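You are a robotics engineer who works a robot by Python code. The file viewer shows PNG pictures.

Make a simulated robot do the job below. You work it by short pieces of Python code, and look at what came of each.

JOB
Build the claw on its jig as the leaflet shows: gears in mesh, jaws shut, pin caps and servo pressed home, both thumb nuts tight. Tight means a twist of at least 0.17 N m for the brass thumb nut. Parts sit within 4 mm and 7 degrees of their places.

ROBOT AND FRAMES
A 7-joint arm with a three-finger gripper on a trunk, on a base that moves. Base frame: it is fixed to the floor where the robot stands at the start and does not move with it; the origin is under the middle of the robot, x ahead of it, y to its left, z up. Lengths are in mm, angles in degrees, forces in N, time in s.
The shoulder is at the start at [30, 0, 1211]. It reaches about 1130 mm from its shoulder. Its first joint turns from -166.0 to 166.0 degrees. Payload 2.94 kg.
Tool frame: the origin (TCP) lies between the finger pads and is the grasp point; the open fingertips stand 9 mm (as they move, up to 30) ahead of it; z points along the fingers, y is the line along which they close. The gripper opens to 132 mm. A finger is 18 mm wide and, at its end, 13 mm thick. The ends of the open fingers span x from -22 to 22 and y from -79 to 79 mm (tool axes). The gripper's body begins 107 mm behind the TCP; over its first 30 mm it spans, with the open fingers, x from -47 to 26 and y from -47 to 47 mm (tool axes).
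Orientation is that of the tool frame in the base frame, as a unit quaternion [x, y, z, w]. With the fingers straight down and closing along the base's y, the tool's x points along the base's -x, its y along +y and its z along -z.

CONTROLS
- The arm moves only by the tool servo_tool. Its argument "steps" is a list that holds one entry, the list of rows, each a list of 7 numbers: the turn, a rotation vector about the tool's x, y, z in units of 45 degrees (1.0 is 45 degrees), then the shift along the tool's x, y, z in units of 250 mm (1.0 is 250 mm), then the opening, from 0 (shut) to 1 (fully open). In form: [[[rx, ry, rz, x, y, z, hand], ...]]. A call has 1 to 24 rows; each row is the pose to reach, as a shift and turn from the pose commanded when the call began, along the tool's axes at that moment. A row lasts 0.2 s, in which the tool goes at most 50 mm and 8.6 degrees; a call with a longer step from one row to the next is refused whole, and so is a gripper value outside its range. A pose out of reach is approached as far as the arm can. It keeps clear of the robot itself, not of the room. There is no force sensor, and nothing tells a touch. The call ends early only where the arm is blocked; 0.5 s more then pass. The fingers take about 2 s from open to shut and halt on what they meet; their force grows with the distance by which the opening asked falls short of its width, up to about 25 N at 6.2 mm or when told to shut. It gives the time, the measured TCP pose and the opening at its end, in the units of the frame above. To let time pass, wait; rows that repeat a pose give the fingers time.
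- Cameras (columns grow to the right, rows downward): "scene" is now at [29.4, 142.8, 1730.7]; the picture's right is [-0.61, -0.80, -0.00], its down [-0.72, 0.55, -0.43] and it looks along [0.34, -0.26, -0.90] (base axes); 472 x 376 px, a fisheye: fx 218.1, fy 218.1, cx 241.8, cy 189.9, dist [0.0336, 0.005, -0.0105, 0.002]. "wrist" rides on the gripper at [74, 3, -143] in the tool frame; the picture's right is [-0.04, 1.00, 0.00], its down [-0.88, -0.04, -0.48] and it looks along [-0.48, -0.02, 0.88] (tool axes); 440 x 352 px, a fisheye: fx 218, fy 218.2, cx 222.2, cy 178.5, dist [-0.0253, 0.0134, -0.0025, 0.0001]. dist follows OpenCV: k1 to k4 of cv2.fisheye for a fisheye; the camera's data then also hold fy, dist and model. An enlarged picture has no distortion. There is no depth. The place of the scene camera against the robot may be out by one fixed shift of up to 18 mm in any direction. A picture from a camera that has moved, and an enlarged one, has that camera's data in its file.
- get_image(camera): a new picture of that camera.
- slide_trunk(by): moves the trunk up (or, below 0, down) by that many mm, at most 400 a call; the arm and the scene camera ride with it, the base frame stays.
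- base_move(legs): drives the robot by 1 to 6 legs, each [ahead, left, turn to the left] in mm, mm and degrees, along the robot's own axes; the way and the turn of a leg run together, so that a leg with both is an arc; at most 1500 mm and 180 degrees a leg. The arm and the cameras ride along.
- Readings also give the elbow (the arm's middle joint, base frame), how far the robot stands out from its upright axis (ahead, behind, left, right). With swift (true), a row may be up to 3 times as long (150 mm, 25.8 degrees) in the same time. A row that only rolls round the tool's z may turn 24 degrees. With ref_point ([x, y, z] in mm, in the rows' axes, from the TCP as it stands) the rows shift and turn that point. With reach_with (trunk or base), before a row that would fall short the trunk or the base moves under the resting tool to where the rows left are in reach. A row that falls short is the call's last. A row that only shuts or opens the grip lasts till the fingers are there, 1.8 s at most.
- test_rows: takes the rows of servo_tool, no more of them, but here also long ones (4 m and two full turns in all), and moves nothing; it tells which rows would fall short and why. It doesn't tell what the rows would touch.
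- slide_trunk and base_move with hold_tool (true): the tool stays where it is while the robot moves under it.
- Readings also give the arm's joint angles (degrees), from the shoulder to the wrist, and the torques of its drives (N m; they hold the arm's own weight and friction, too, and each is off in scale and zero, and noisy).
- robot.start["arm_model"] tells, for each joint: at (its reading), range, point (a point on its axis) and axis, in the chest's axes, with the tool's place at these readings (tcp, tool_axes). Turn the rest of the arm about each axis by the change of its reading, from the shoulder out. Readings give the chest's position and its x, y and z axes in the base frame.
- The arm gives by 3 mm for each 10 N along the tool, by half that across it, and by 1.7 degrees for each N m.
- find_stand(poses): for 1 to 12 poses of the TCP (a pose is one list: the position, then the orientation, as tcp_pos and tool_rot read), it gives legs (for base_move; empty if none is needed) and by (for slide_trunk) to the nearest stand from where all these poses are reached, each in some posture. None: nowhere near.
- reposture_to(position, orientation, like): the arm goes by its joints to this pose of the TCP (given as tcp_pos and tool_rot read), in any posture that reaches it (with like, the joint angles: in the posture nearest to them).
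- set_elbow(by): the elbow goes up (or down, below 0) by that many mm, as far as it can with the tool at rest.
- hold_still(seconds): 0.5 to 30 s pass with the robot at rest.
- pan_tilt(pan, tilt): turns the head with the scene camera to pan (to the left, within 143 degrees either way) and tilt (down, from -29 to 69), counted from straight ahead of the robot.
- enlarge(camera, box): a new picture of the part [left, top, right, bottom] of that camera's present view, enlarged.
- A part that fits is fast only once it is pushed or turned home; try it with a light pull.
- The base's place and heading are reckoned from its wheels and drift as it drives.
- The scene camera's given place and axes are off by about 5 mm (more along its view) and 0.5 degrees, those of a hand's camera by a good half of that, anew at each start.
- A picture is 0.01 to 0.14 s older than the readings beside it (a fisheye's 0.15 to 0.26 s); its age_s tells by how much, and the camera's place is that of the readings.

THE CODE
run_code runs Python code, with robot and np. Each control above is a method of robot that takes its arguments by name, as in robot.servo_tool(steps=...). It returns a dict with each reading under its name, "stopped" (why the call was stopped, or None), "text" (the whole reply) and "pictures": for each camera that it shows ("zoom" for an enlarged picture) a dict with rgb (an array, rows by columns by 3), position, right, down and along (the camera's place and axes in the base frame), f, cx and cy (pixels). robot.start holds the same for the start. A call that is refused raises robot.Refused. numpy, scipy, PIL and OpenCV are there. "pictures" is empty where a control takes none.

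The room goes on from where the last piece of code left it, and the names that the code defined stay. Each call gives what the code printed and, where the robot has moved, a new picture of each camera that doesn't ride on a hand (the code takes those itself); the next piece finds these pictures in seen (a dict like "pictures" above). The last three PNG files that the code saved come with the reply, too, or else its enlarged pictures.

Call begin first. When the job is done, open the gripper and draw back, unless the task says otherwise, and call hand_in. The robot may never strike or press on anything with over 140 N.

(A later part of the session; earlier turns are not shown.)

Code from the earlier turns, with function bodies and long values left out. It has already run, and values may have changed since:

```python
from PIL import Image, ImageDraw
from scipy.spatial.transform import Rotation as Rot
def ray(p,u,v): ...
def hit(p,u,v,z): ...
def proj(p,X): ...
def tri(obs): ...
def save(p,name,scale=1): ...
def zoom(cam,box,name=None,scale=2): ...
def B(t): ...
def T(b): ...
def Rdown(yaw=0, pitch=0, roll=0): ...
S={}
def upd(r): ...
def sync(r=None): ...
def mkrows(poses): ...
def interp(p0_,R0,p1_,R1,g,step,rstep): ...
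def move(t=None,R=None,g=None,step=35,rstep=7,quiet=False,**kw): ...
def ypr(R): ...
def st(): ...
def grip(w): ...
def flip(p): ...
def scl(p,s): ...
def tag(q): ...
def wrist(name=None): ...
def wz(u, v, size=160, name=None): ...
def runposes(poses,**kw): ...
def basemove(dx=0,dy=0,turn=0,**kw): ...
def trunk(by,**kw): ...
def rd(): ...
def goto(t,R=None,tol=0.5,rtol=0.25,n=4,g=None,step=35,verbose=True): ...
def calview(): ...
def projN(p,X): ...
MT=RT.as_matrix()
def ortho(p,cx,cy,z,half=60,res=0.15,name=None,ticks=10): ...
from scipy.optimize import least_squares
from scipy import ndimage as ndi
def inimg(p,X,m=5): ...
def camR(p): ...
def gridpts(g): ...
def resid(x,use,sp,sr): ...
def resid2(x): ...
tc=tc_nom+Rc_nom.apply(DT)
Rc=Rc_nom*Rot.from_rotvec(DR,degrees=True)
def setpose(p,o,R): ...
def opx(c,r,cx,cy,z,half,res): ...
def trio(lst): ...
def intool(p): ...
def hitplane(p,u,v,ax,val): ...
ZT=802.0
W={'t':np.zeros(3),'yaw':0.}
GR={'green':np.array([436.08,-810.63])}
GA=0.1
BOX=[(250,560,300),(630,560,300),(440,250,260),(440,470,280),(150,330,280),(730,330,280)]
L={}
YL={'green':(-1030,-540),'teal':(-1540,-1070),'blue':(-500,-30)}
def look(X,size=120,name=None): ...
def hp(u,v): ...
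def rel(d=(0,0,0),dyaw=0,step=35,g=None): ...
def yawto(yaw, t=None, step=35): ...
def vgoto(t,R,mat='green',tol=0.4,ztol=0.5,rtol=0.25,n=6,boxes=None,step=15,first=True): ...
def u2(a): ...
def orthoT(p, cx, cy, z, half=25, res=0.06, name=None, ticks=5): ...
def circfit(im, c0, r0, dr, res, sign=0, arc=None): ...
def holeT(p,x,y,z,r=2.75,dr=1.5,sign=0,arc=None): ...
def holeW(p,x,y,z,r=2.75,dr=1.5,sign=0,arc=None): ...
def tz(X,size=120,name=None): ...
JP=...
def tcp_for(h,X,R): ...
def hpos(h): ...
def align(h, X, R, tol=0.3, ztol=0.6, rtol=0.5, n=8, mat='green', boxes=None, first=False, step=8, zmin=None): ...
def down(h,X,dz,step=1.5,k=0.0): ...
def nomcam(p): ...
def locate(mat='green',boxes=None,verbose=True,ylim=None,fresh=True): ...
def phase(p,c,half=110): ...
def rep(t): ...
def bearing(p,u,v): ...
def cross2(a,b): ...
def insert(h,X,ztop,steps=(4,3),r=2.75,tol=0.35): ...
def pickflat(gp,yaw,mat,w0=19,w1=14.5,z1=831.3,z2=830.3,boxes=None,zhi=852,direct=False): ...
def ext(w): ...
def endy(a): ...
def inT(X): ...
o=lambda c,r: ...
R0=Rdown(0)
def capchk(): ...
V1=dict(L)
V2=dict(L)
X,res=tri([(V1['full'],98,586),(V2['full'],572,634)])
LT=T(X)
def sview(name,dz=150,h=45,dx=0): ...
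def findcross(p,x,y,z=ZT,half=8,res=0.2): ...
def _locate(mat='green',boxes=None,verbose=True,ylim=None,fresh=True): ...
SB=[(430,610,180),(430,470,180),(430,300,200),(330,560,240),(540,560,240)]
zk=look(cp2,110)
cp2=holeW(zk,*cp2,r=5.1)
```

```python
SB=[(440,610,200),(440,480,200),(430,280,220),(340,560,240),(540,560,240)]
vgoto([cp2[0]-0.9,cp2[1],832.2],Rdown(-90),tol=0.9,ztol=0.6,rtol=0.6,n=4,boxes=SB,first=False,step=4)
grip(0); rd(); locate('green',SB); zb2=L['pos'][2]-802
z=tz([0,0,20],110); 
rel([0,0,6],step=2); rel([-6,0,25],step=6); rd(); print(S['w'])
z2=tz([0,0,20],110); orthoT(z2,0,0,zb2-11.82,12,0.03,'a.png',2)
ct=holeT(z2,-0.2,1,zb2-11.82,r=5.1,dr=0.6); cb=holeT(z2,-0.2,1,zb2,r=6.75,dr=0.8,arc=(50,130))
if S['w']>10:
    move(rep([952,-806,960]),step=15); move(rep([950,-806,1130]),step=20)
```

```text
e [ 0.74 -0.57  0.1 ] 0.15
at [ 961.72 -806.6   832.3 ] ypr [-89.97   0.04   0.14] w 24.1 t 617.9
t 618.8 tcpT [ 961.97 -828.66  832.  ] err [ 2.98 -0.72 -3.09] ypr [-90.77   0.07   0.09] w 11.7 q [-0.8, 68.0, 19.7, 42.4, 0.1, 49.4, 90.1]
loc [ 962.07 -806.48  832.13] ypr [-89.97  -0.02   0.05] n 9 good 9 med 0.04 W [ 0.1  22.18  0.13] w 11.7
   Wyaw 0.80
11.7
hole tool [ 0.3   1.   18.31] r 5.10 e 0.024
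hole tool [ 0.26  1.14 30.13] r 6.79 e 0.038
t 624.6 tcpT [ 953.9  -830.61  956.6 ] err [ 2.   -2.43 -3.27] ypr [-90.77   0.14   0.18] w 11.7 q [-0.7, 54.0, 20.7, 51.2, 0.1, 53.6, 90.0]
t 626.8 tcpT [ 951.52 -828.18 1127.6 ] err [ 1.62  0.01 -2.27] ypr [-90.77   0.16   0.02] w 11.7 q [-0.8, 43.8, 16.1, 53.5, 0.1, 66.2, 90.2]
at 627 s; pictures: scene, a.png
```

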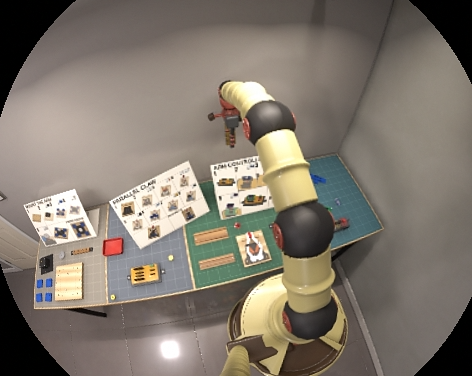

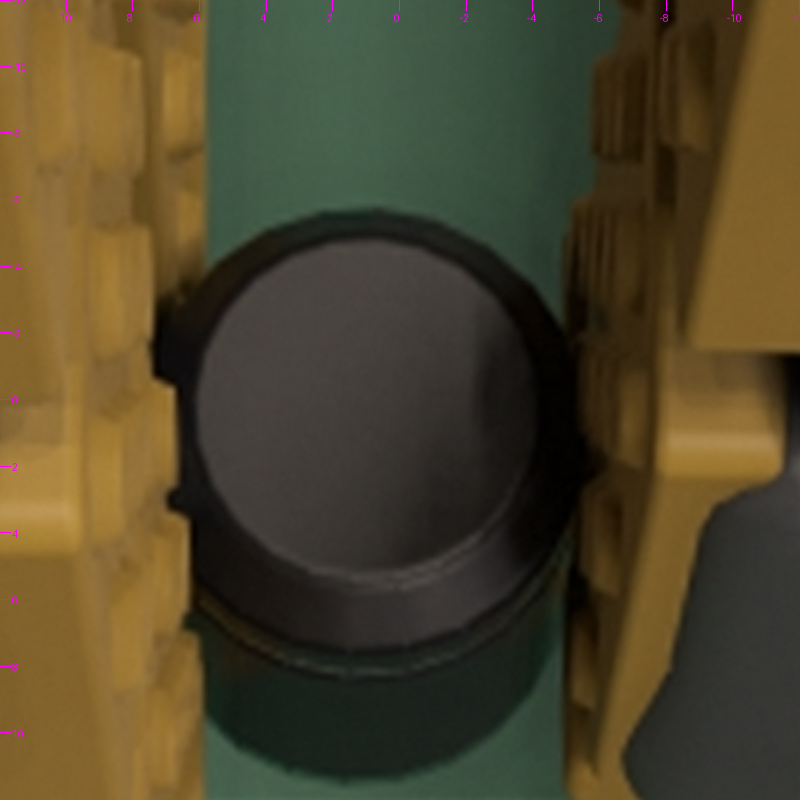

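```python
S['nophase']=False
hb=np.array([0.28,1.05,zb2])
move(rep([720,-820,1130]),step=30)
basemove(-130,0); trunk(-100)
yawto(0,rep([560,-828,960]))
move(rep([556,-828,900]),step=20); locate(); locate()
z=look([555,-828,840],110); ortho(z,555,-828,842.2,12,0.03,'b.png',2)
z2=tz([0,0,20],110); holeT(z2,0.28,1.05,zb2-11.82,r=5.1,dr=0.6); cb=holeT(z2,*hb,r=6.75,dr=0.8,arc=(50,130))
```

```text
t 629.6 tcpT [ 720.33 -845.27 1128.5 ] err [ 0.43 -3.09 -1.37] ypr [-90.77   0.14   0.18] w 11.7 q [1.1, 8.4, 31.8, 93.4, 0.2, 46.0, 88.2]
base T [  22.54 -821.89    0.  ] 16.2 None
t 631.5 tcpT [ 594.29 -842.43 1127.7 ] err [0. 0. 0.] ypr [-90.86   0.     0.  ] w 11.7 q [1.1, 8.5, 31.8, 93.4, 0.2, 46.0, 88.2]
chest [271.1, -772.6, 1188.8] None
t 633.3 tcpT [ 592.81 -842.48 1028.9 ] err [0. 0. 0.] ypr [-90.86   0.07   0.09] w 11.7 q [1.1, 8.2, 32.2, 93.2, 0.2, 46.1, 88.2]
t 636.7 tcpT [ 559.08 -850.25  957.1 ] err [-0.82 -0.07 -2.77] ypr [ 0.12  0.37 -0.17] w 11.7 q [1.9, 9.2, 37.2, 97.0, -0.1, 36.7, -3.3]
t 638.0 tcpT [ 554.21 -848.07  896.2 ] err [-1.69  2.11 -3.67] ypr [ 0.12  0.24 -0.08] w 11.7 q [1.9, 13.6, 40.5, 95.9, -0.1, 30.0, -3.3]
loc [ 557.13 -831.67  897.54] ypr [ 0.9   0.23 -0.05] n 31 good 31 med 0.07 W [ 3.14 16.43  1.24] w 11.7
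   Wyaw 0.79
loc [ 557.28 -831.68  897.53] ypr [ 0.9   0.24 -0.05] n 31 good 31 med 0.08 W [ 3.38 16.39  1.13] w 11.7
   Wyaw 0.78
hole tool [ 0.1   1.05 18.31] r 5.19 e 0.053
hole tool [ 0.3   1.34 30.13] r 6.71 e 0.022
at 639 s; pictures: scene, b.png
```

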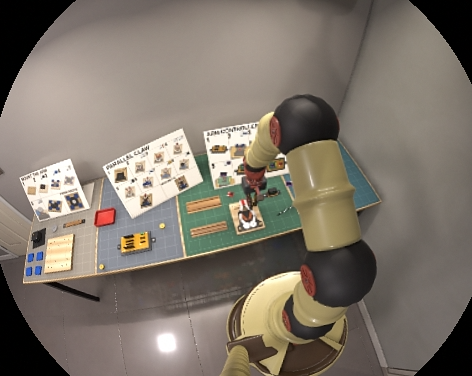

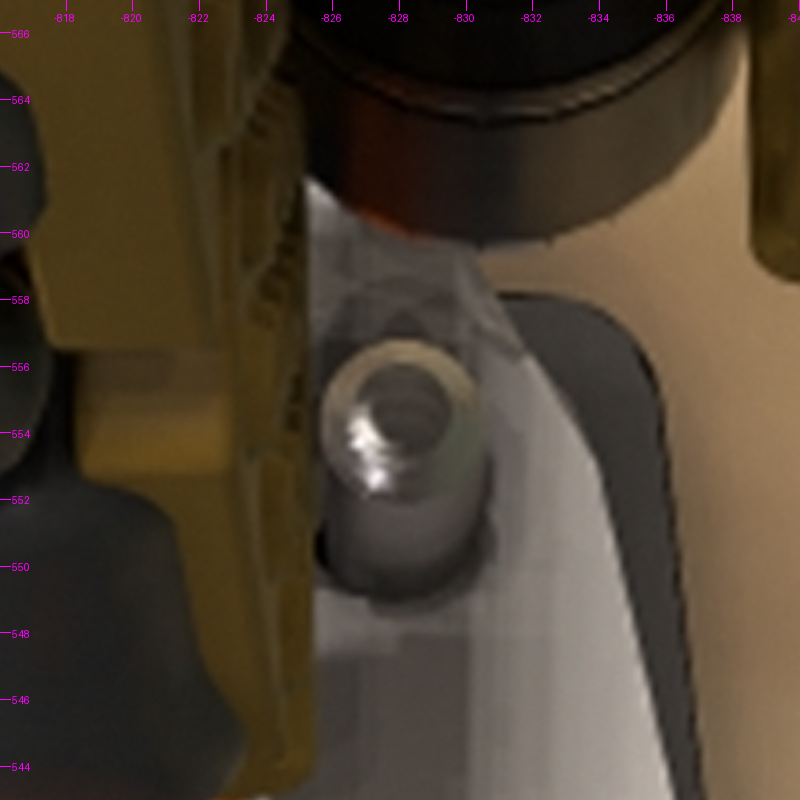

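```python
X=np.array([554.72,-828.15]); hb=np.array([0.25,1.1,zb2])
align(hb,[*X,852],R0,tol=1,ztol=1.5,n=3,step=10,rtol=0.3)
align(hb,[*X,844],R0,rtol=0.4,tol=0.5,ztol=0.8,n=10)
ims=[]
if np.linalg.norm(hpos(hb)[:2]-X)<0.6:
    for dz in (4,2.5,2):
        down(hb,X,dz,k=0.4); ims.append(tz([0,0,22],110))
    Image.fromarray(np.hstack([i['rgb'][200:800,240:640] for i in ims])).save('a.png')
```

```text
e [ 1.24 -0.49 -0.24] 0.39
   e [0.73 0.2  0.53] 0.42
   e [-0.27 -0.5   0.44] 0.44
point at [ 554.45 -828.65  852.44] tcp [ 554.59 -829.79  882.57] ypr [-0.39 -0.19  0.07] w 11.7 t 642.4
   e [ 0.32 -0.81 -0.72] 0.21
   e [0.05 0.44 0.32] 0.21
point at [ 554.77 -827.71  844.32] tcp [ 554.94 -828.82  874.44] ypr [ 0.12 -0.17  0.02] w 11.7 t 644.9
down: hole [ 554.42 -827.79  840.59] off [-0.3   0.36] lag -2.16 ypr [ 0.12 -0.17  0.01] tq [-33.14, -16.86, -9.21] w 11.7
down: hole [ 554.59 -828.07  837.83] off [-0.13  0.08] lag -1.86 ypr [ 0.12 -0.16  0.01] tq [-32.11, -18.16, -8.54] w 11.7
down: hole [ 555.25 -828.37  835.65] off [ 0.53 -0.22] lag -2.26 ypr [ 0.12 -0.15  0.02] tq [-31.68, -17.36, -8.26] w 11.7
at 649 s; pictures: scene, a.png
```

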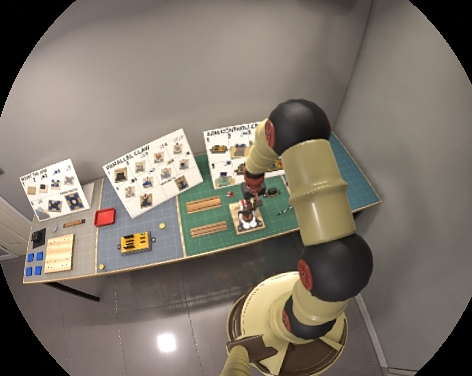

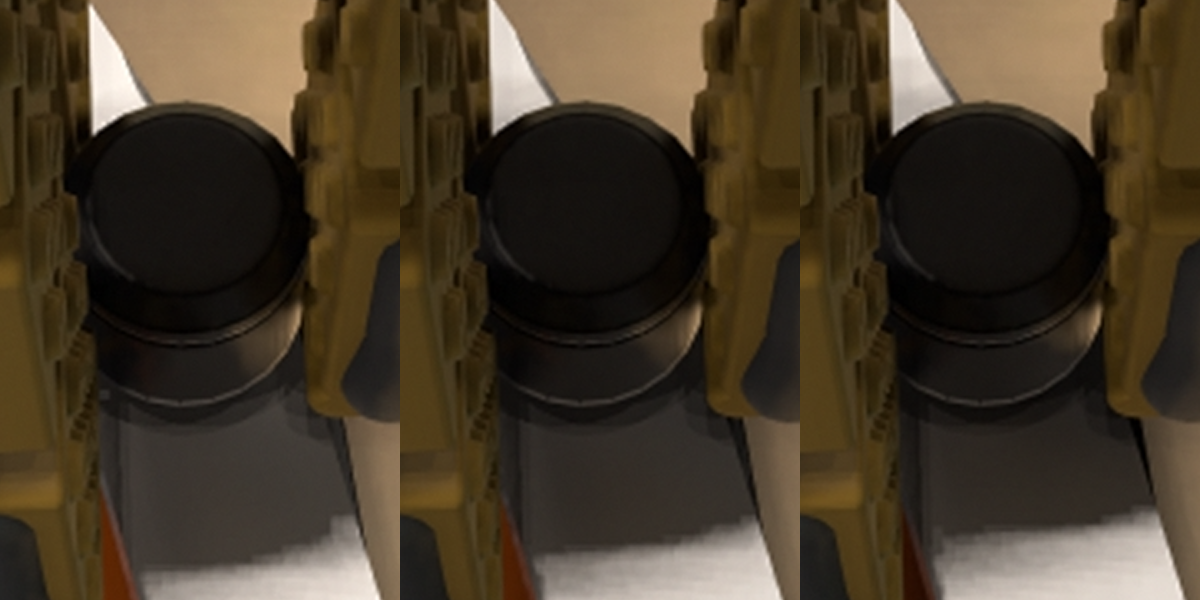

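```python
for dz in (2,2,2,2,1.5):
    down(hb,X,dz,k=0.3)
down(hb,X,-7,k=0.3)
down(hb,X,-1.5,k=0.3); za=tz([20,5,30],190)
down(hb,X,-1.8,k=0); zb=tz([20,5,30],190)
Image.fromarray(np.hstack([i['rgb'][100:800,100:700] for i in (za,zb)])).save('a.png')
d=np.abs(za['rgb'].astype(int)-zb['rgb'].astype(int)).clip(0,85)*3; Image.fromarray(d.astype(np.uint8)).save('b.png')
```

```text
down: hole [ 555.02 -827.92  834.5 ] off [0.3  0.23] lag -1.96 ypr [ 0.11 -0.2   0.04] tq [-30.23, -16.22, -7.61] w 11.7
down: hole [ 555.04 -827.99  834.29] off [0.32 0.16] lag -0.26 ypr [ 0.11 -0.19  0.03] tq [-27.43, -14.69, -7.79] w 11.7
down: hole [ 555.43 -828.02  834.07] off [0.71 0.13] lag 1.54 ypr [ 0.12 -0.15  0.03] tq [-26.58, -14.24, -7.44] w 11.7
down: hole [ 555.74 -828.3   834.07] off [ 1.02 -0.15] lag 4.14 ypr [ 0.07 -0.29  0.12] tq [-22.81, -12.31, -6.03] w 11.7
down: hole [ 555.9  -828.22  833.92] off [ 1.18 -0.07] lag 5.54 ypr [ 0.09 -0.25  0.03] tq [-22.39, -12.55, -5.99] w 11.7
down: hole [ 554.89 -827.98  834.34] off [0.17 0.17] lag -2.06 ypr [ 0.09 -0.36 -0.02] tq [-30.28, -15.19, -6.07] w 11.7
down: hole [ 554.51 -828.32  835.13] off [-0.21 -0.17] lag -2.86 ypr [ 0.02 -0.46 -0.02] tq [-30.53, -16.37, -6.41] w 11.7
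down: hole [ 554.45 -828.27  836.69] off [-0.27 -0.12] lag -2.06 ypr [ 0.03 -0.46 -0.03] tq [-30.47, -16.06, -6.58] w 11.7
at 658 s; pictures: scene, a.png, b.png
```

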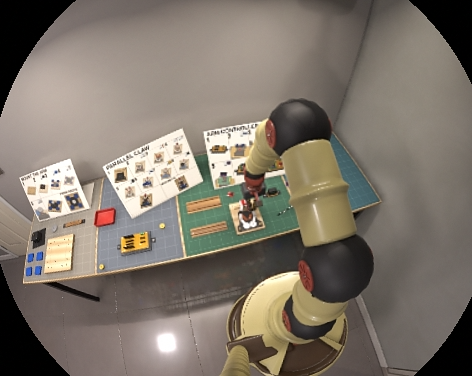

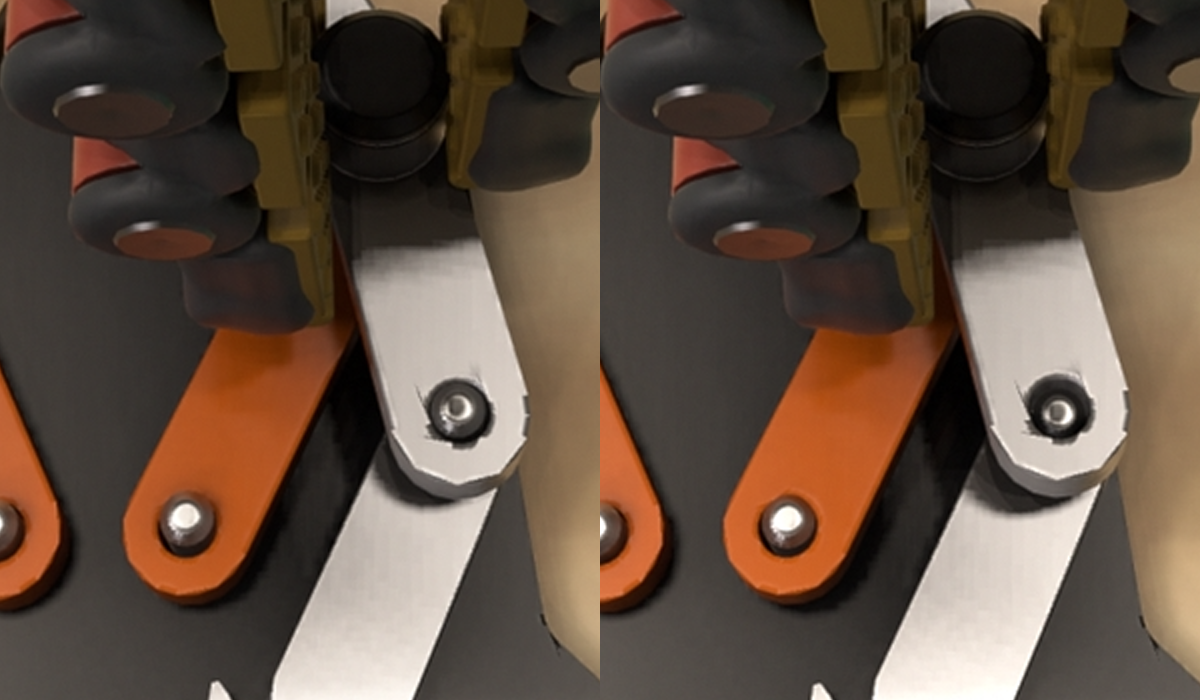

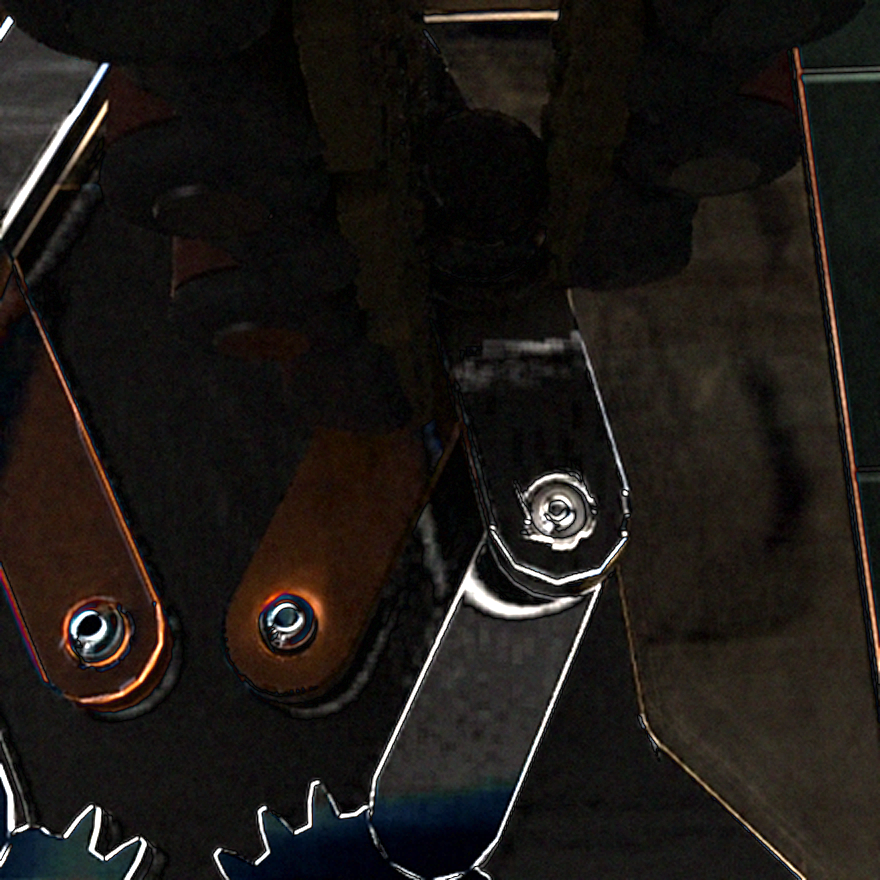

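```python
down(hb,X,2.6,k=0.7)
grip(20); rel([0,0,20],step=5); rel([0,0,20],step=15); grip(90); move(rep([600,-800,900])); locate()
zb=look([550,-800,830],340); ortho(zb,545,-800,833.8,80,0.18,'a.png')
grip(50)
move(rep([560,-900,980]))
basemove(60,-280)
yawto(0,rep([830,-1306,930])); locate('teal'); locate('teal')
zb1=look([850,-1306,808],260); ortho(zb1,850,-1306,806,65,0.14,'b.png')
move(rep([920,-1306,900])); locate('teal')
zb2_=look([850,-1306,808],300); ortho(zb2_,850,-1306,806,65,0.14,'c.png');
```

```text
down: hole [ 554.55 -828.31  834.63] off [-0.17 -0.16] lag -2.56 ypr [ 0.03 -0.37  0.02] tq [-30.69, -16.12, -6.38] w 11.7
t 660.0 tcpT [ 553.21 -846.92  864.1 ] err [ 1.88 -0.14 -2.16] ypr [-0.8   0.11  0.02] w 20.3 q [1.7, 16.4, 42.2, 94.9, 0.3, 26.5, -2.5]
t 663.6 tcpT [ 553.97 -846.53  903.5 ] err [ 2.63  0.25 -2.76] ypr [-0.69  0.02 -0.11] w 90.6 q [1.8, 12.7, 40.3, 96.6, 0.2, 30.3, -2.6]
t 664.5 tcpT [ 601.17 -815.45  895.9 ] err [ 2.52  1.23 -3.04] ypr [-0.69  0.37 -0.18] w 90.6 q [-1.7, 18.6, 38.1, 89.7, 0.0, 33.5, 1.1]
loc [ 601.24 -798.91  897.15] ypr [0.04 0.08 0.07] n 32 good 30 med 0.06 W [ 0.23 16.7   1.35] w 90.6
   Wyaw 0.70
t 666.1 tcpT [ 600.76 -815.42  896.2 ] err [ 2.11  1.25 -2.74] ypr [-0.58  0.23  0.03] w 50.5 q [-1.7, 18.6, 38.1, 89.7, 0.0, 33.5, 1.1]
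t 667.9 tcpT [ 558.82 -916.89  977.7 ] err [-0.96 -0.19 -0.95] ypr [-0.58  0.23  0.03] w 50.5 q [9.4, 8.5, 35.9, 96.4, 0.1, 39.1, -10.1]
base T [   75.4  -1107.02     0.  ] 16.2 None
t 670.0 tcpT [  612.32 -1200.65   977.4 ] err [0. 0. 0.] ypr [-0.69  0.11  0.02] w 50.5 q [9.3, 8.4, 35.9, 96.5, 0.1, 39.2, -10.0]
t 672.8 tcpT [  831.65 -1324.15   925.5 ] err [ 1.87 -1.45 -3.15] ypr [-0.46  0.19  0.26] w 50.5 q [15.4, 46.4, 21.4, 55.6, 0.1, 56.5, -16.6]
loc [  841.36 -1298.9    924.95] ypr [0.58 0.05 0.13] n 78 good 78 med 0.06 W [ 9.44 25.02 -0.65] w 50.5
   Wyaw 0.84
loc [  841.39 -1298.94   924.95] ypr [0.58 0.05 0.14] n 78 good 78 med 0.06 W [ 9.56 24.95 -0.65] w 50.5
   Wyaw 0.89
t 675.3 tcpT [  914.77 -1333.31   898.3 ] err [ 4.32 -2.36 -2.35] ypr [-0.35  0.21  0.15] w 50.5 q [14.4, 67.1, 9.9, 34.6, 0.1, 68.1, -15.5]
loc [  921.92 -1306.98   898.99] ypr [0.56 0.08 0.16] n 65 good 65 med 0.06 W [ 8.31 27.01 -0.21] w 50.5
   Wyaw 0.91
at 676 s; pictures: scene, a.png, b.png, c.png
```

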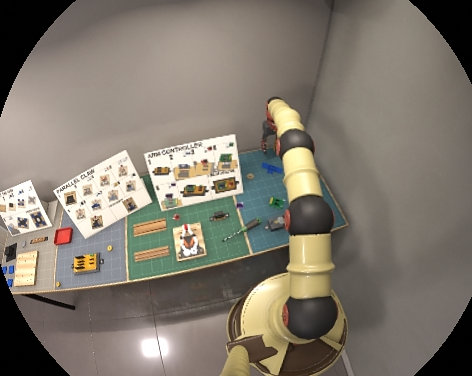

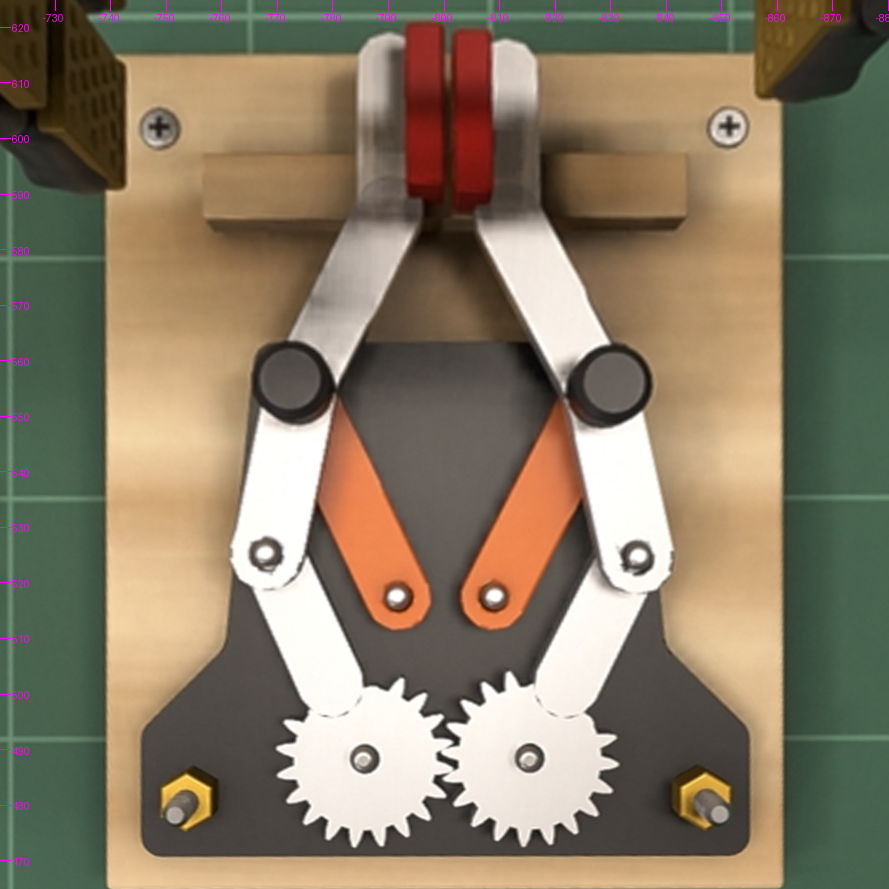

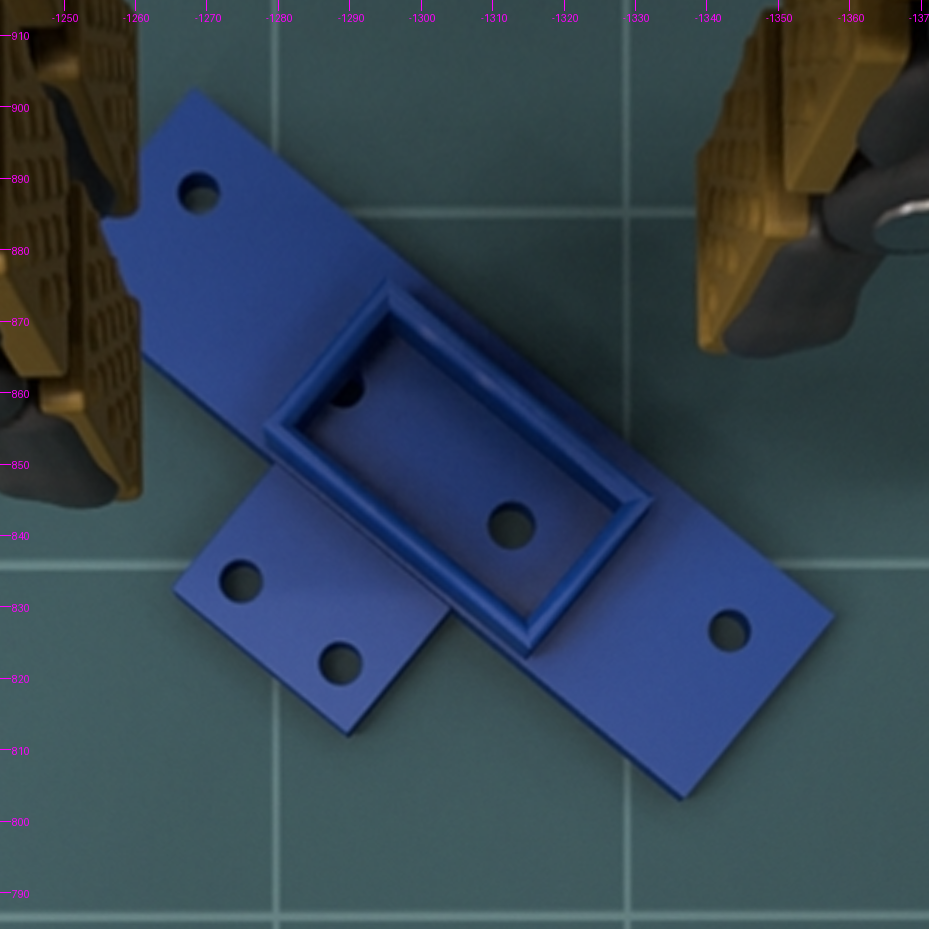

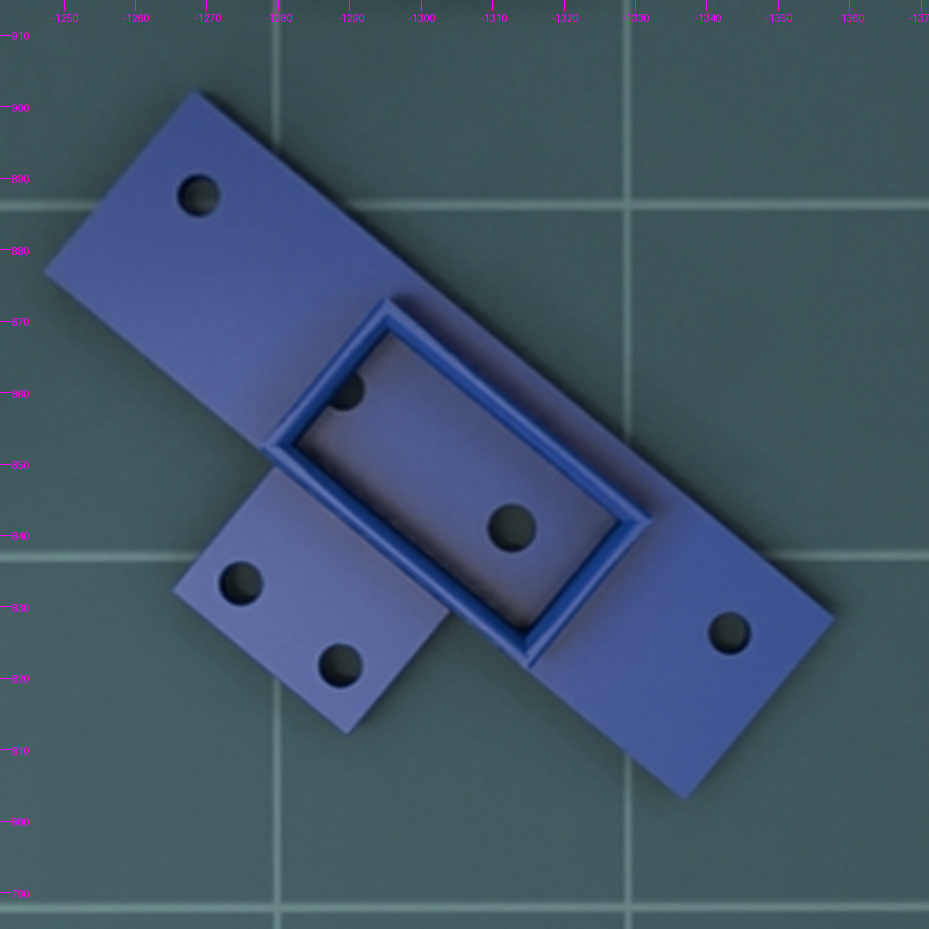

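```python
o=lambda c,r: opx(c,r,850,-1306,806,65,0.14)
BP={}
for k,(a,b) in dict(sR=((199,192.5),(198.5,195.5)),sL=((729.5,630.5),(729.5,633.5)),tR=((241,581),(241,583.5)),tL=((340,663.5),(340,666)),gL=((512,525),(512.5,528)),
   cA=((389,279),(387,295)),cB=((652,499),(651,519)),cC=((528,651),(528,668)),cD=((263,429),(261,448))).items():
    BP[k],res=trio([(zb1,o(*a)),(zb2_,o(*b))]); print(k,BP[k],res)
mid=(BP['sL']+BP['sR'])/2; ey=(BP['sL']-BP['sR']); ey[2]=0; print(np.linalg.norm(ey)); ey/=np.linalg.norm(ey); ex=np.array([ey[1],-ey[0],0]); ab=np.degrees(np.arctan2(ex[1],ex[0])); print(ab)
for k,v in BP.items(): print(k,(v-mid)@ex-8,(v-mid)@ey,v[2])
look([850,-1306,808],140,'a.png'); save(zb1,'b.png')
```

```text
sR [  887.37 -1269.05   807.42] [0. 0.]
sL [  826.41 -1342.95   807.3 ] [0.01 0.01]
tR [  833.35 -1274.89   807.08] [0.02 0.02]
tL [  821.85 -1288.69   807.07] [0.02 0.02]
gL [  841.1  -1312.69   807.3 ] [0.05 0.05]
cA [  872.95 -1295.52   813.25] [0.01 0.01]
cB [  842.61 -1331.15   814.62] [0.02 0.02]
cC [  822.34 -1314.55   813.13] [0.1 0.1]
cD [  852.19 -1278.5    814.28] [0.04 0.04]
95.795224402238
140.48000629106747
sR -7.999999999999883 -47.89761220111906 807.4207520675161
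sL -7.999999999999883 47.89761220111896 807.3009906770889
tR 29.946344514209585 -9.018804922111702 807.0754526483322
tL 30.035671169527575 8.943060794155462 807.0654667696726
gL -0.08115758460717526 15.210222392233952 807.3016605323901
cA -13.722593999671663 -18.299850515159164 813.2539309054566
cB -12.993207979951372 28.488743560170242 814.6204296642871
cC 13.20636197227174 28.58325043463403 813.125635401323
cD 13.121767044444152 -18.224192393913558 814.2765252064506
at 676 s; pictures: a.png, b.png
```

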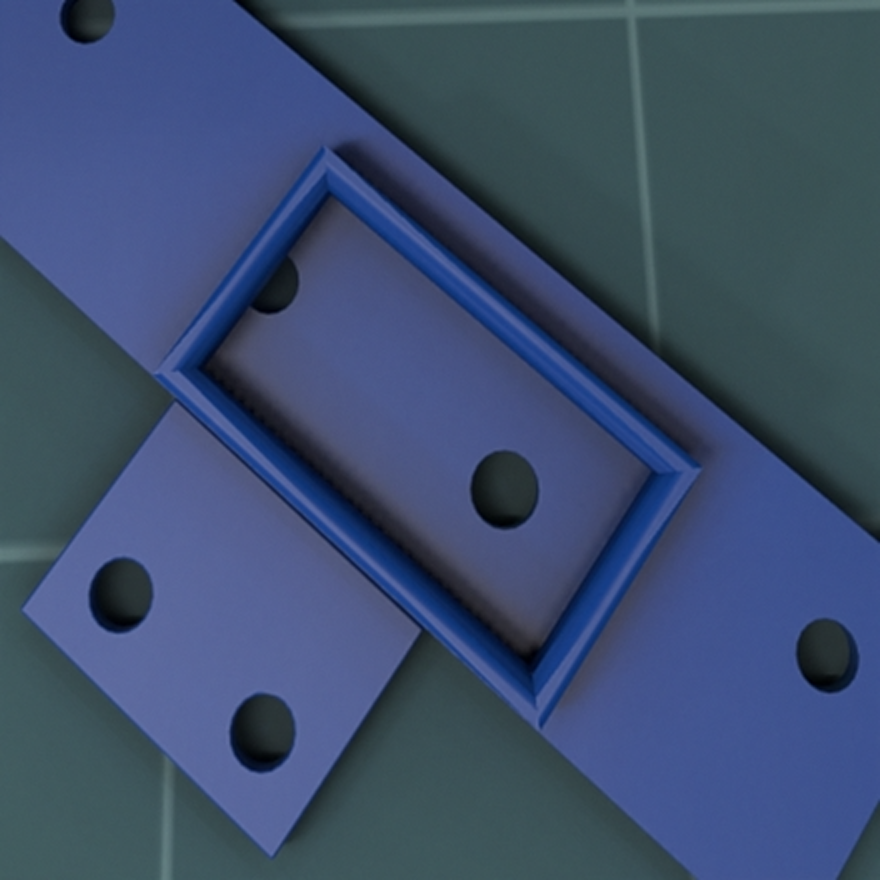

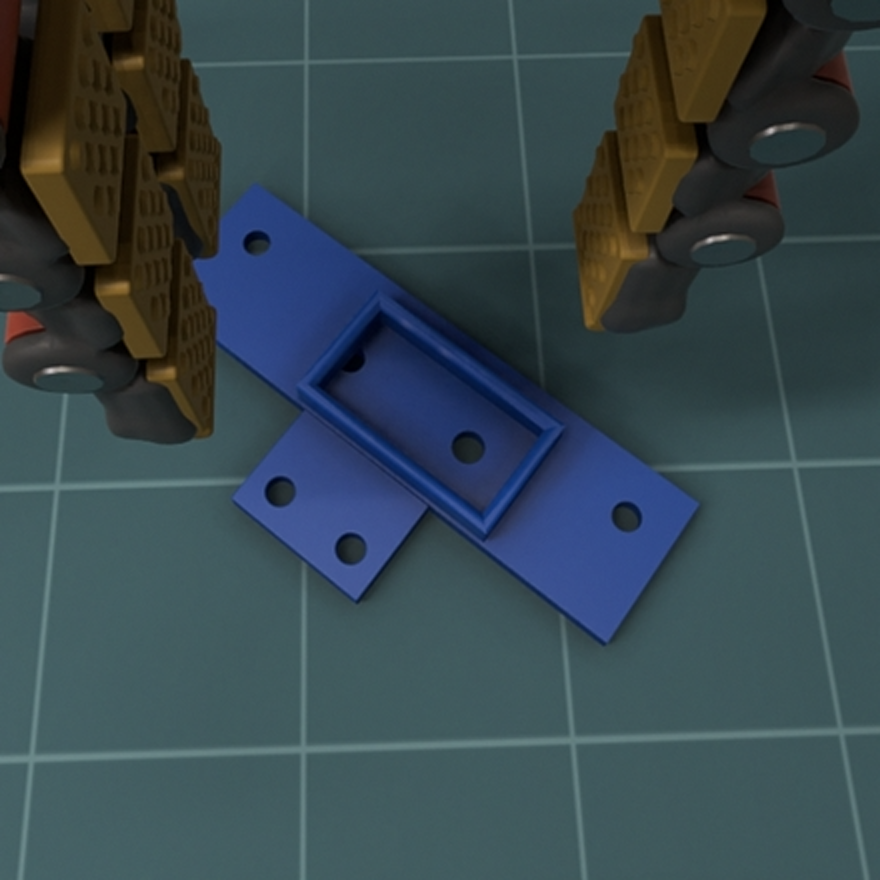

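```python
gp=mid+8*ex+5.15*ey; ya=ab+90-360; print(gp,ya)
move(rep([850,-1306,920]))
pickflat(gp,ya,'teal',w0=34,w1=29,z1=837.9,z2=836.7,zhi=862)
zt=L['pos'][2]-807.1
def bh():
    z=tz([43,8,zt],110); a=holeT(z,*hR,r=3); z2=tz([-53,8,zt],110); b=holeT(z2,*hL,r=3); return a,b,z,z2
hR=inT([*BP['sR'][:2],807.1]); hL=inT([*BP['sL'][:2],807.1]); print(hR,hL)
hR,hL,z,z2=bh()
rel([0,0,6],step=2); rel([0,0,25],step=6); rd(); print(S['w'])
a,b,z,z2=bh(); wrist('a.png'); save(z2,'b.png')
```

```text
[  847.44 -1304.88   807.36] -129.51999370893253
t 677.5 tcpT [  840.81 -1334.29   919.8 ] err [-0.88 -1.28 -0.41] ypr [-0.35  0.1   0.13] w 50.5 q [15.9, 48.7, 20.4, 53.0, 0.2, 57.6, -17.1]
t 679.3 tcpT [  841.32 -1334.98   918.4 ] err [-0.36 -1.97 -1.81] ypr [-0.35  0.19  0.26] w 34.6 q [15.9, 49.1, 20.3, 52.7, 0.2, 57.8, -17.1]
t 683.2 tcpT [  841.13 -1334.6    878.7 ] err [ 2.   -2.72 -3.51] ypr [-129.78    0.16   -0.44] w 34.6 q [15.9, 51.5, 21.0, 52.3, 0.3, 55.1, 112.2]
   e [-0.53 -0.68  0.62] 0.35
at [  846.91 -1305.56   856.62] ypr [-129.55   -0.21    0.28] w 34.6 t 685.5
   e [ 0.3  -0.36  0.22] 0.34
at [  847.74 -1305.24   838.12] ypr [-129.54   -0.21    0.27] w 34.6 t 687.4
t 688.2 tcpT [  838.02 -1331.52   837.2 ] err [-1.11 -2.95 -0.56] ypr [-130.44   -0.32    0.06] w 29.3 q [15.6, 54.4, 22.0, 51.4, -0.2, 51.8, 113.6]
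t 690.0 tcpT [  839.65 -1330.67   837.9 ] err [ 0.53 -2.1   1.56] ypr [-130.44   -0.1    -0.06] w 26.3 q [15.5, 54.6, 22.0, 51.2, -0.1, 51.9, 113.6]
loc [  848.05 -1303.9    836.79] ypr [-129.55   -0.17    0.01] n 54 good 54 med 0.06 W [ 8.4  26.77 -1.11] w 26.3
   Wyaw 0.89
[52.    8.11 29.54] [-43.8    8.17  29.82]
hole tool [52.42  8.19 29.54] r 3.01 e 0.002
hole tool [-43.56   8.35  29.82] r 2.97 e 0.023
26.3
hole tool [52.42  8.18 29.54] r 3.01 e 0.000
hole tool [-43.56   8.34  29.82] r 2.97 e 0.023
at 694 s; pictures: scene, a.png, b.png
```

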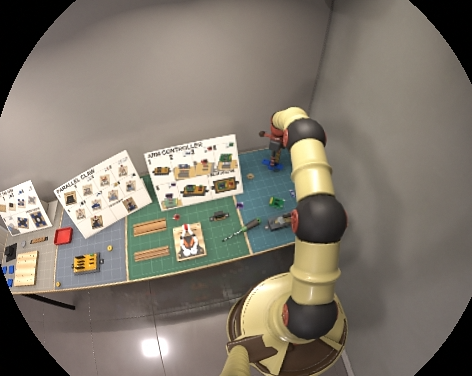

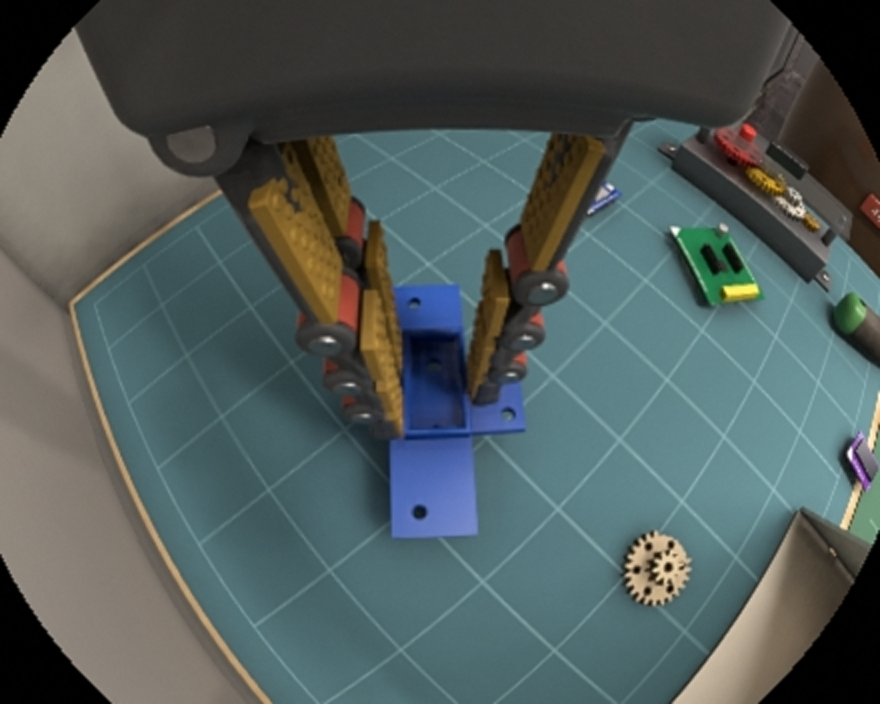

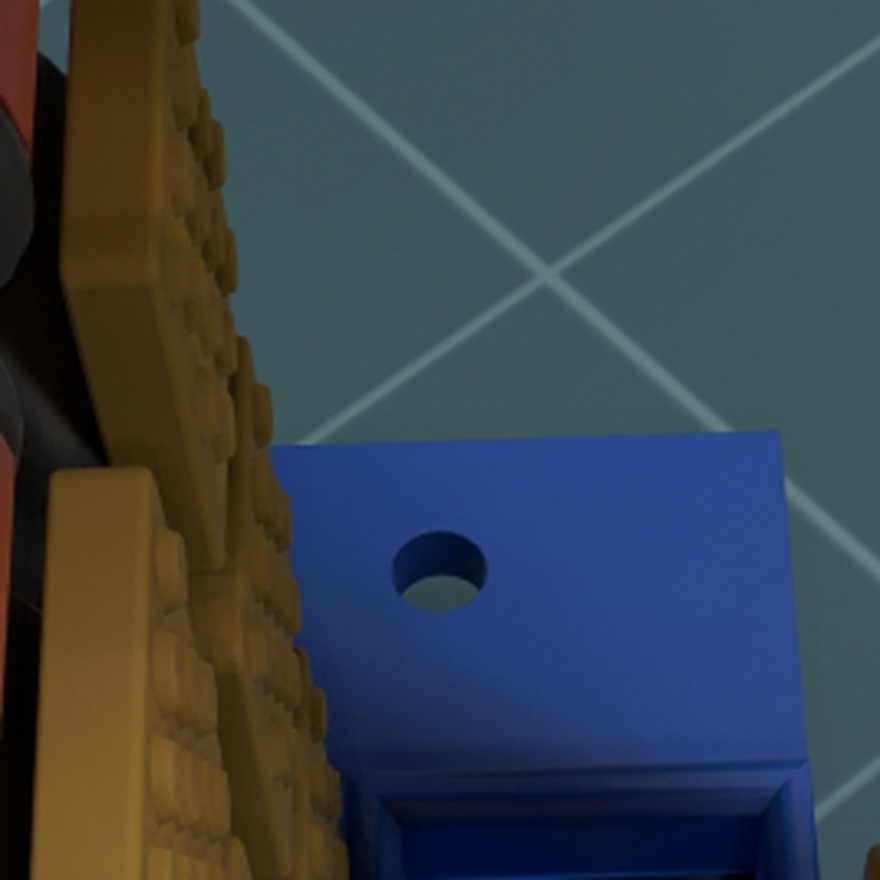

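```python
hc=(hR+hL)/2; Xc=(JP['SL']+JP['SR'])/2
rel([0,0,80],step=20)
yawto(0,rep([600,-1230,970]),step=30)
basemove(-80,500)
W['t']=np.array([4,20,0.])
Rg=Rdown(89.96)*Rot.from_euler('y',-0.0,degrees=True)
yawto(89.96-W['yaw'],rep(tcp_for(hc,[*Xc,900],Rg)),step=30)
locate(); locate()
Rg=Rdown(89.96,0.17); print(T(Rg.apply(hR))-T(Rg.apply(hL)))
save(L['full'],'a.png'); bh()
```

```text
t 700.7 tcpT [  592.32 -1258.09   970.9 ] err [ 0.72 -1.32 -0.21] ypr [-0.24  0.11  0.02] w 26.3 q [16.0, 8.1, 36.5, 97.3, 0.1, 37.9, -17.2]
base T [  -2.64 -608.59    0.  ] 16.3 None
t 703.9 tcpT [ 521.14 -760.16  970.5 ] err [0. 0. 0.] ypr [-0.24  0.1   0.13] w 26.3 q [16.0, 8.1, 36.5, 97.2, 0.1, 37.9, -17.2]
t 707.3 tcpT [ 483.98 -816.14  930.  ] err [ 0.36 -0.09  0.32] ypr [88.82  0.05  0.25] w 26.3 q [23.3, 9.7, 39.1, 98.4, 0.0, 32.7, -113.5]
loc [ 489.35 -797.43  931.2 ] ypr [89.85 -0.07  0.24] n 22 good 22 med 0.07 W [ 5.41 18.81  1.2 ] w 26.3
   Wyaw 0.97
loc [ 489.33 -797.54  931.19] ypr [89.84 -0.08  0.24] n 22 good 22 med 0.08 W [ 5.38 18.7   1.19] w 26.3
   Wyaw 1.00
[  0.1  -95.98   0.57]
hole tool [52.38  8.2  29.54] r 3.02 e 0.022
hole tool [-43.57   8.36  29.82] r 3.00 e 0.004
at 708 s; pictures: scene, a.png
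```

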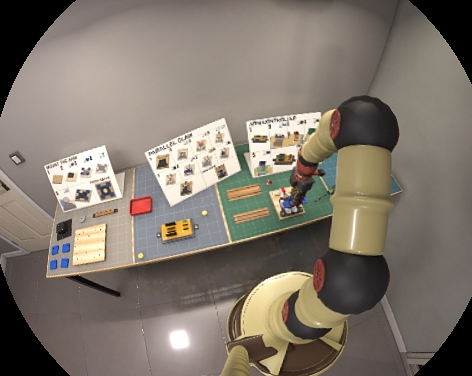

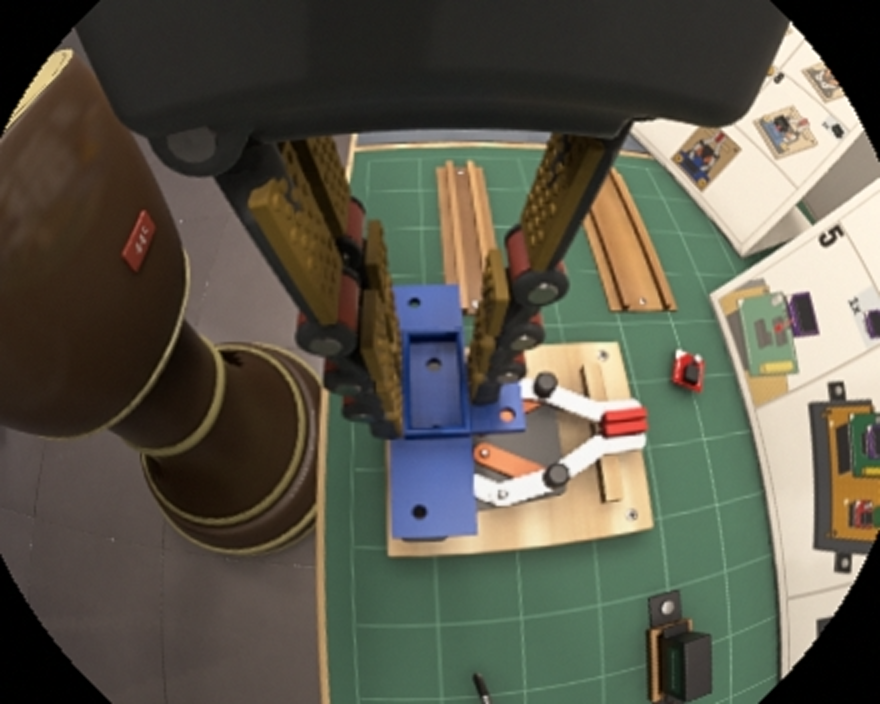

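```python
Rg=Rdown(89.96,-0.17); print(T(Rg.apply(hR))-T(Rg.apply(hL)))
align(hc,[*Xc,856],Rg,tol=1,ztol=1.5,n=4,step=10,rtol=0.35)
align(hc,[*Xc,845.5],Rg,rtol=0.35,tol=0.4,ztol=0.8,n=10)
print(hpos(hR)[:2]-JP['SR'],hpos(hL)[:2]-JP['SL'],hpos(hR)[2],hpos(hL)[2])
def bviews(name):
    a=tz(hR,110); b=tz(hL,110); c=tz([14,-30,29.6],110)
    Image.fromarray(np.hstack([i['rgb'][240:640,240:640] for i in (a,b,c)])).save(name)
bviews('a.png')
```

```text
[  0.1  -95.98   0.  ]
   e [ 0.15 -0.33 -0.39] 0.49
Traceback (most recent call last):
  File "code96", line 3, in <module>
    align(hc,[*Xc,856],Rg,tol=1,ztol=1.5,n=4,step=10,rtol=0.35)
    ~~~~~^^^^^^^^^^^^^^^^^^^^^^^^^^^^^^^^^^^^^^^^^^^^^^^^^^^^^^
  File "code37", line 14, in align
    locate(mat,boxes,verbose=False)
    ~~~~~~^^^^^^^^^^^^^^^^^^^^^^^^^
  File "code40", line 8, in locate
    out=_locate(mat,boxes,verbose,ylim,fresh)
  File "code87", line 34, in _locate
    if len(PP)<4: raise RuntimeError('few crosses %d'%len(PP))
                  ^^^^^^^^^^^^^^^^^^^^^^^^^^^^^^^^^^^^^^^^^^^^
RuntimeError: few crosses 1
at 711 s; pictures: scene, 2929_zoom.png, 2930_zoom.png, 2931_zoom.png
```

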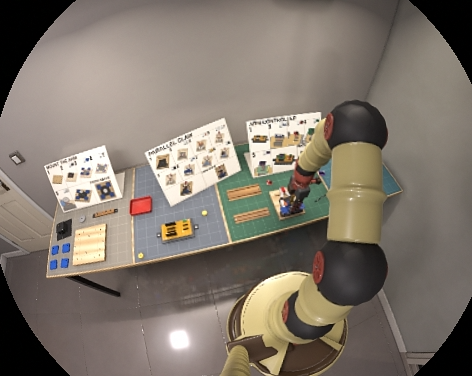

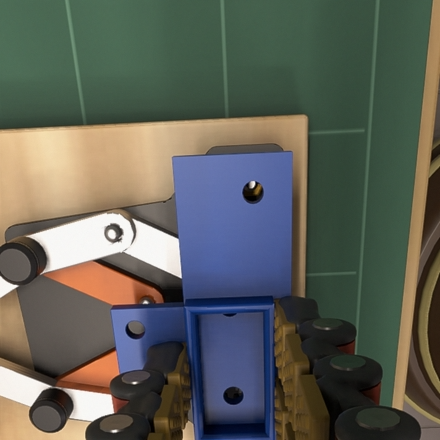

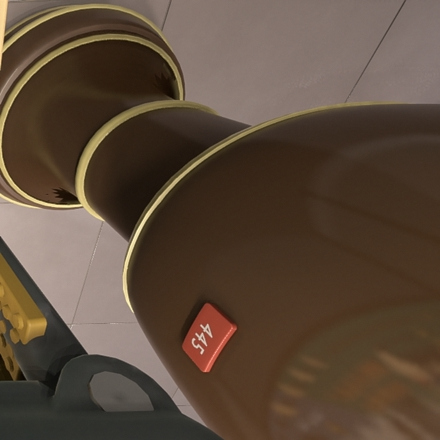

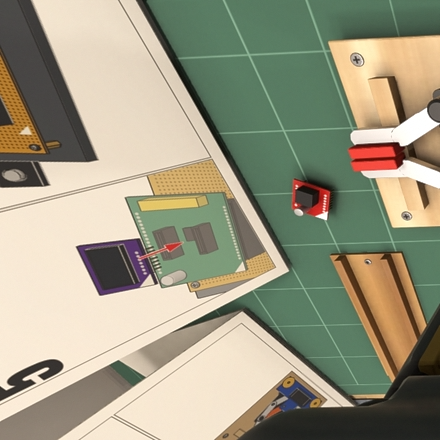

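```python
S['nophase']=True
BOX0=list(BOX); BOX=[(480,620,160),(640,600,200),(440,200,200),(730,420,240),(700,260,240)]
locate()
align(hc,[*Xc,845.5],Rg,rtol=0.35,tol=0.4,ztol=0.8,n=10)
print(hpos(hR)[:2]-JP['SR'],hpos(hL)[:2]-JP['SL'],hpos(hR)[2],hpos(hL)[2])
def bviews(name):
    a=tz(hR,110); b=tz(hL,110); c=tz([14,-30,29.6],110)
    Image.fromarray(np.hstack([i['rgb'][240:640,240:640] for i in (a,b,c)])).save(name)
bviews('a.png')
```

```text
loc [ 487.1  -795.6   885.44] ypr [89.87 -0.04 -0.16] n 22 good 19 med 0.07 W [ 6.59 16.61  1.04] w 26.3
   Wyaw 1.03
   e [0.82 0.51 0.2 ] 0.23
   e [-0.13  0.41  0.46] 0.23
   e [-0.09 -0.27 -0.05] 0.22
point at [ 479.26 -800.75  845.45] tcp [ 487.46 -796.36  875.15] ypr [89.86 -0.04 -0.15] w 26.3 t 714.7
[-0.17 -0.24] [-0.   -0.31] 845.561915718843 845.337396018035
at 715 s; pictures: scene, a.png
```

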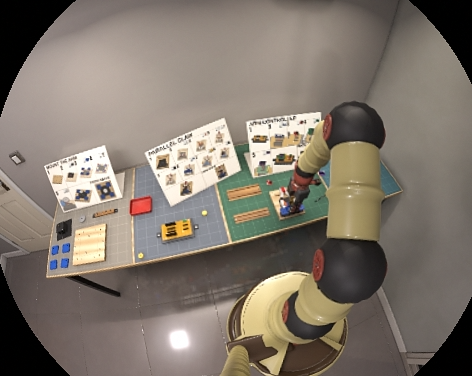

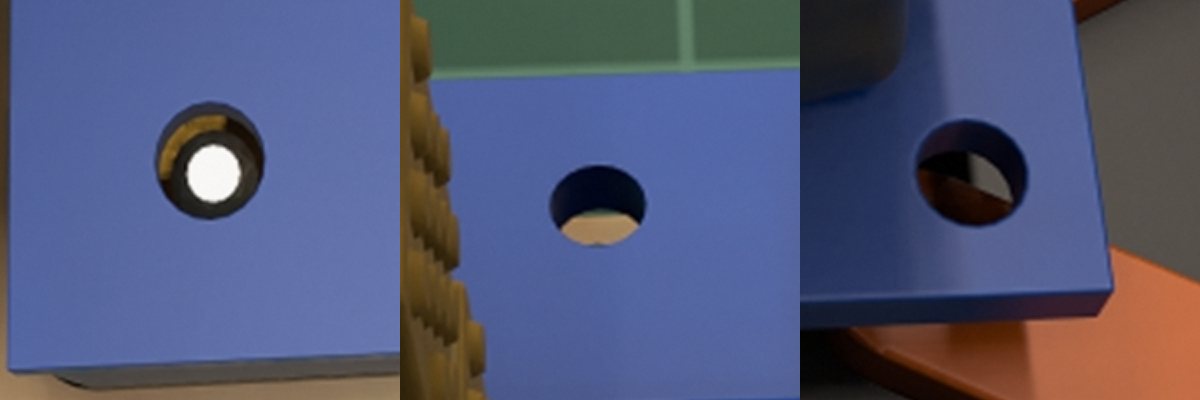

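```python
down(hc,Xc,5,k=0.4); a,b,_,_=bh(); bviews('a.png')
if np.linalg.norm(a-hR)<0.4 and np.linalg.norm(b-hL)<0.4:
    down(hc,Xc,3.5,k=0.4); down(hc,Xc,hpos(hc)[2]-833.8,k=0.4); bviews('b.png')
```

```text
down: hole [ 479.18 -800.6   840.24] off [-0.17 -0.12] lag 1.36 ypr [89.87 -0.04 -0.16] tq [-31.33, -18.11, -7.45] w 26.3
hole tool [51.91  8.65 29.54] r 2.42 e 0.083
hole tool [-43.59   8.35  29.82] r 2.98 e 0.021
at 716 s; pictures: scene, a.png
```

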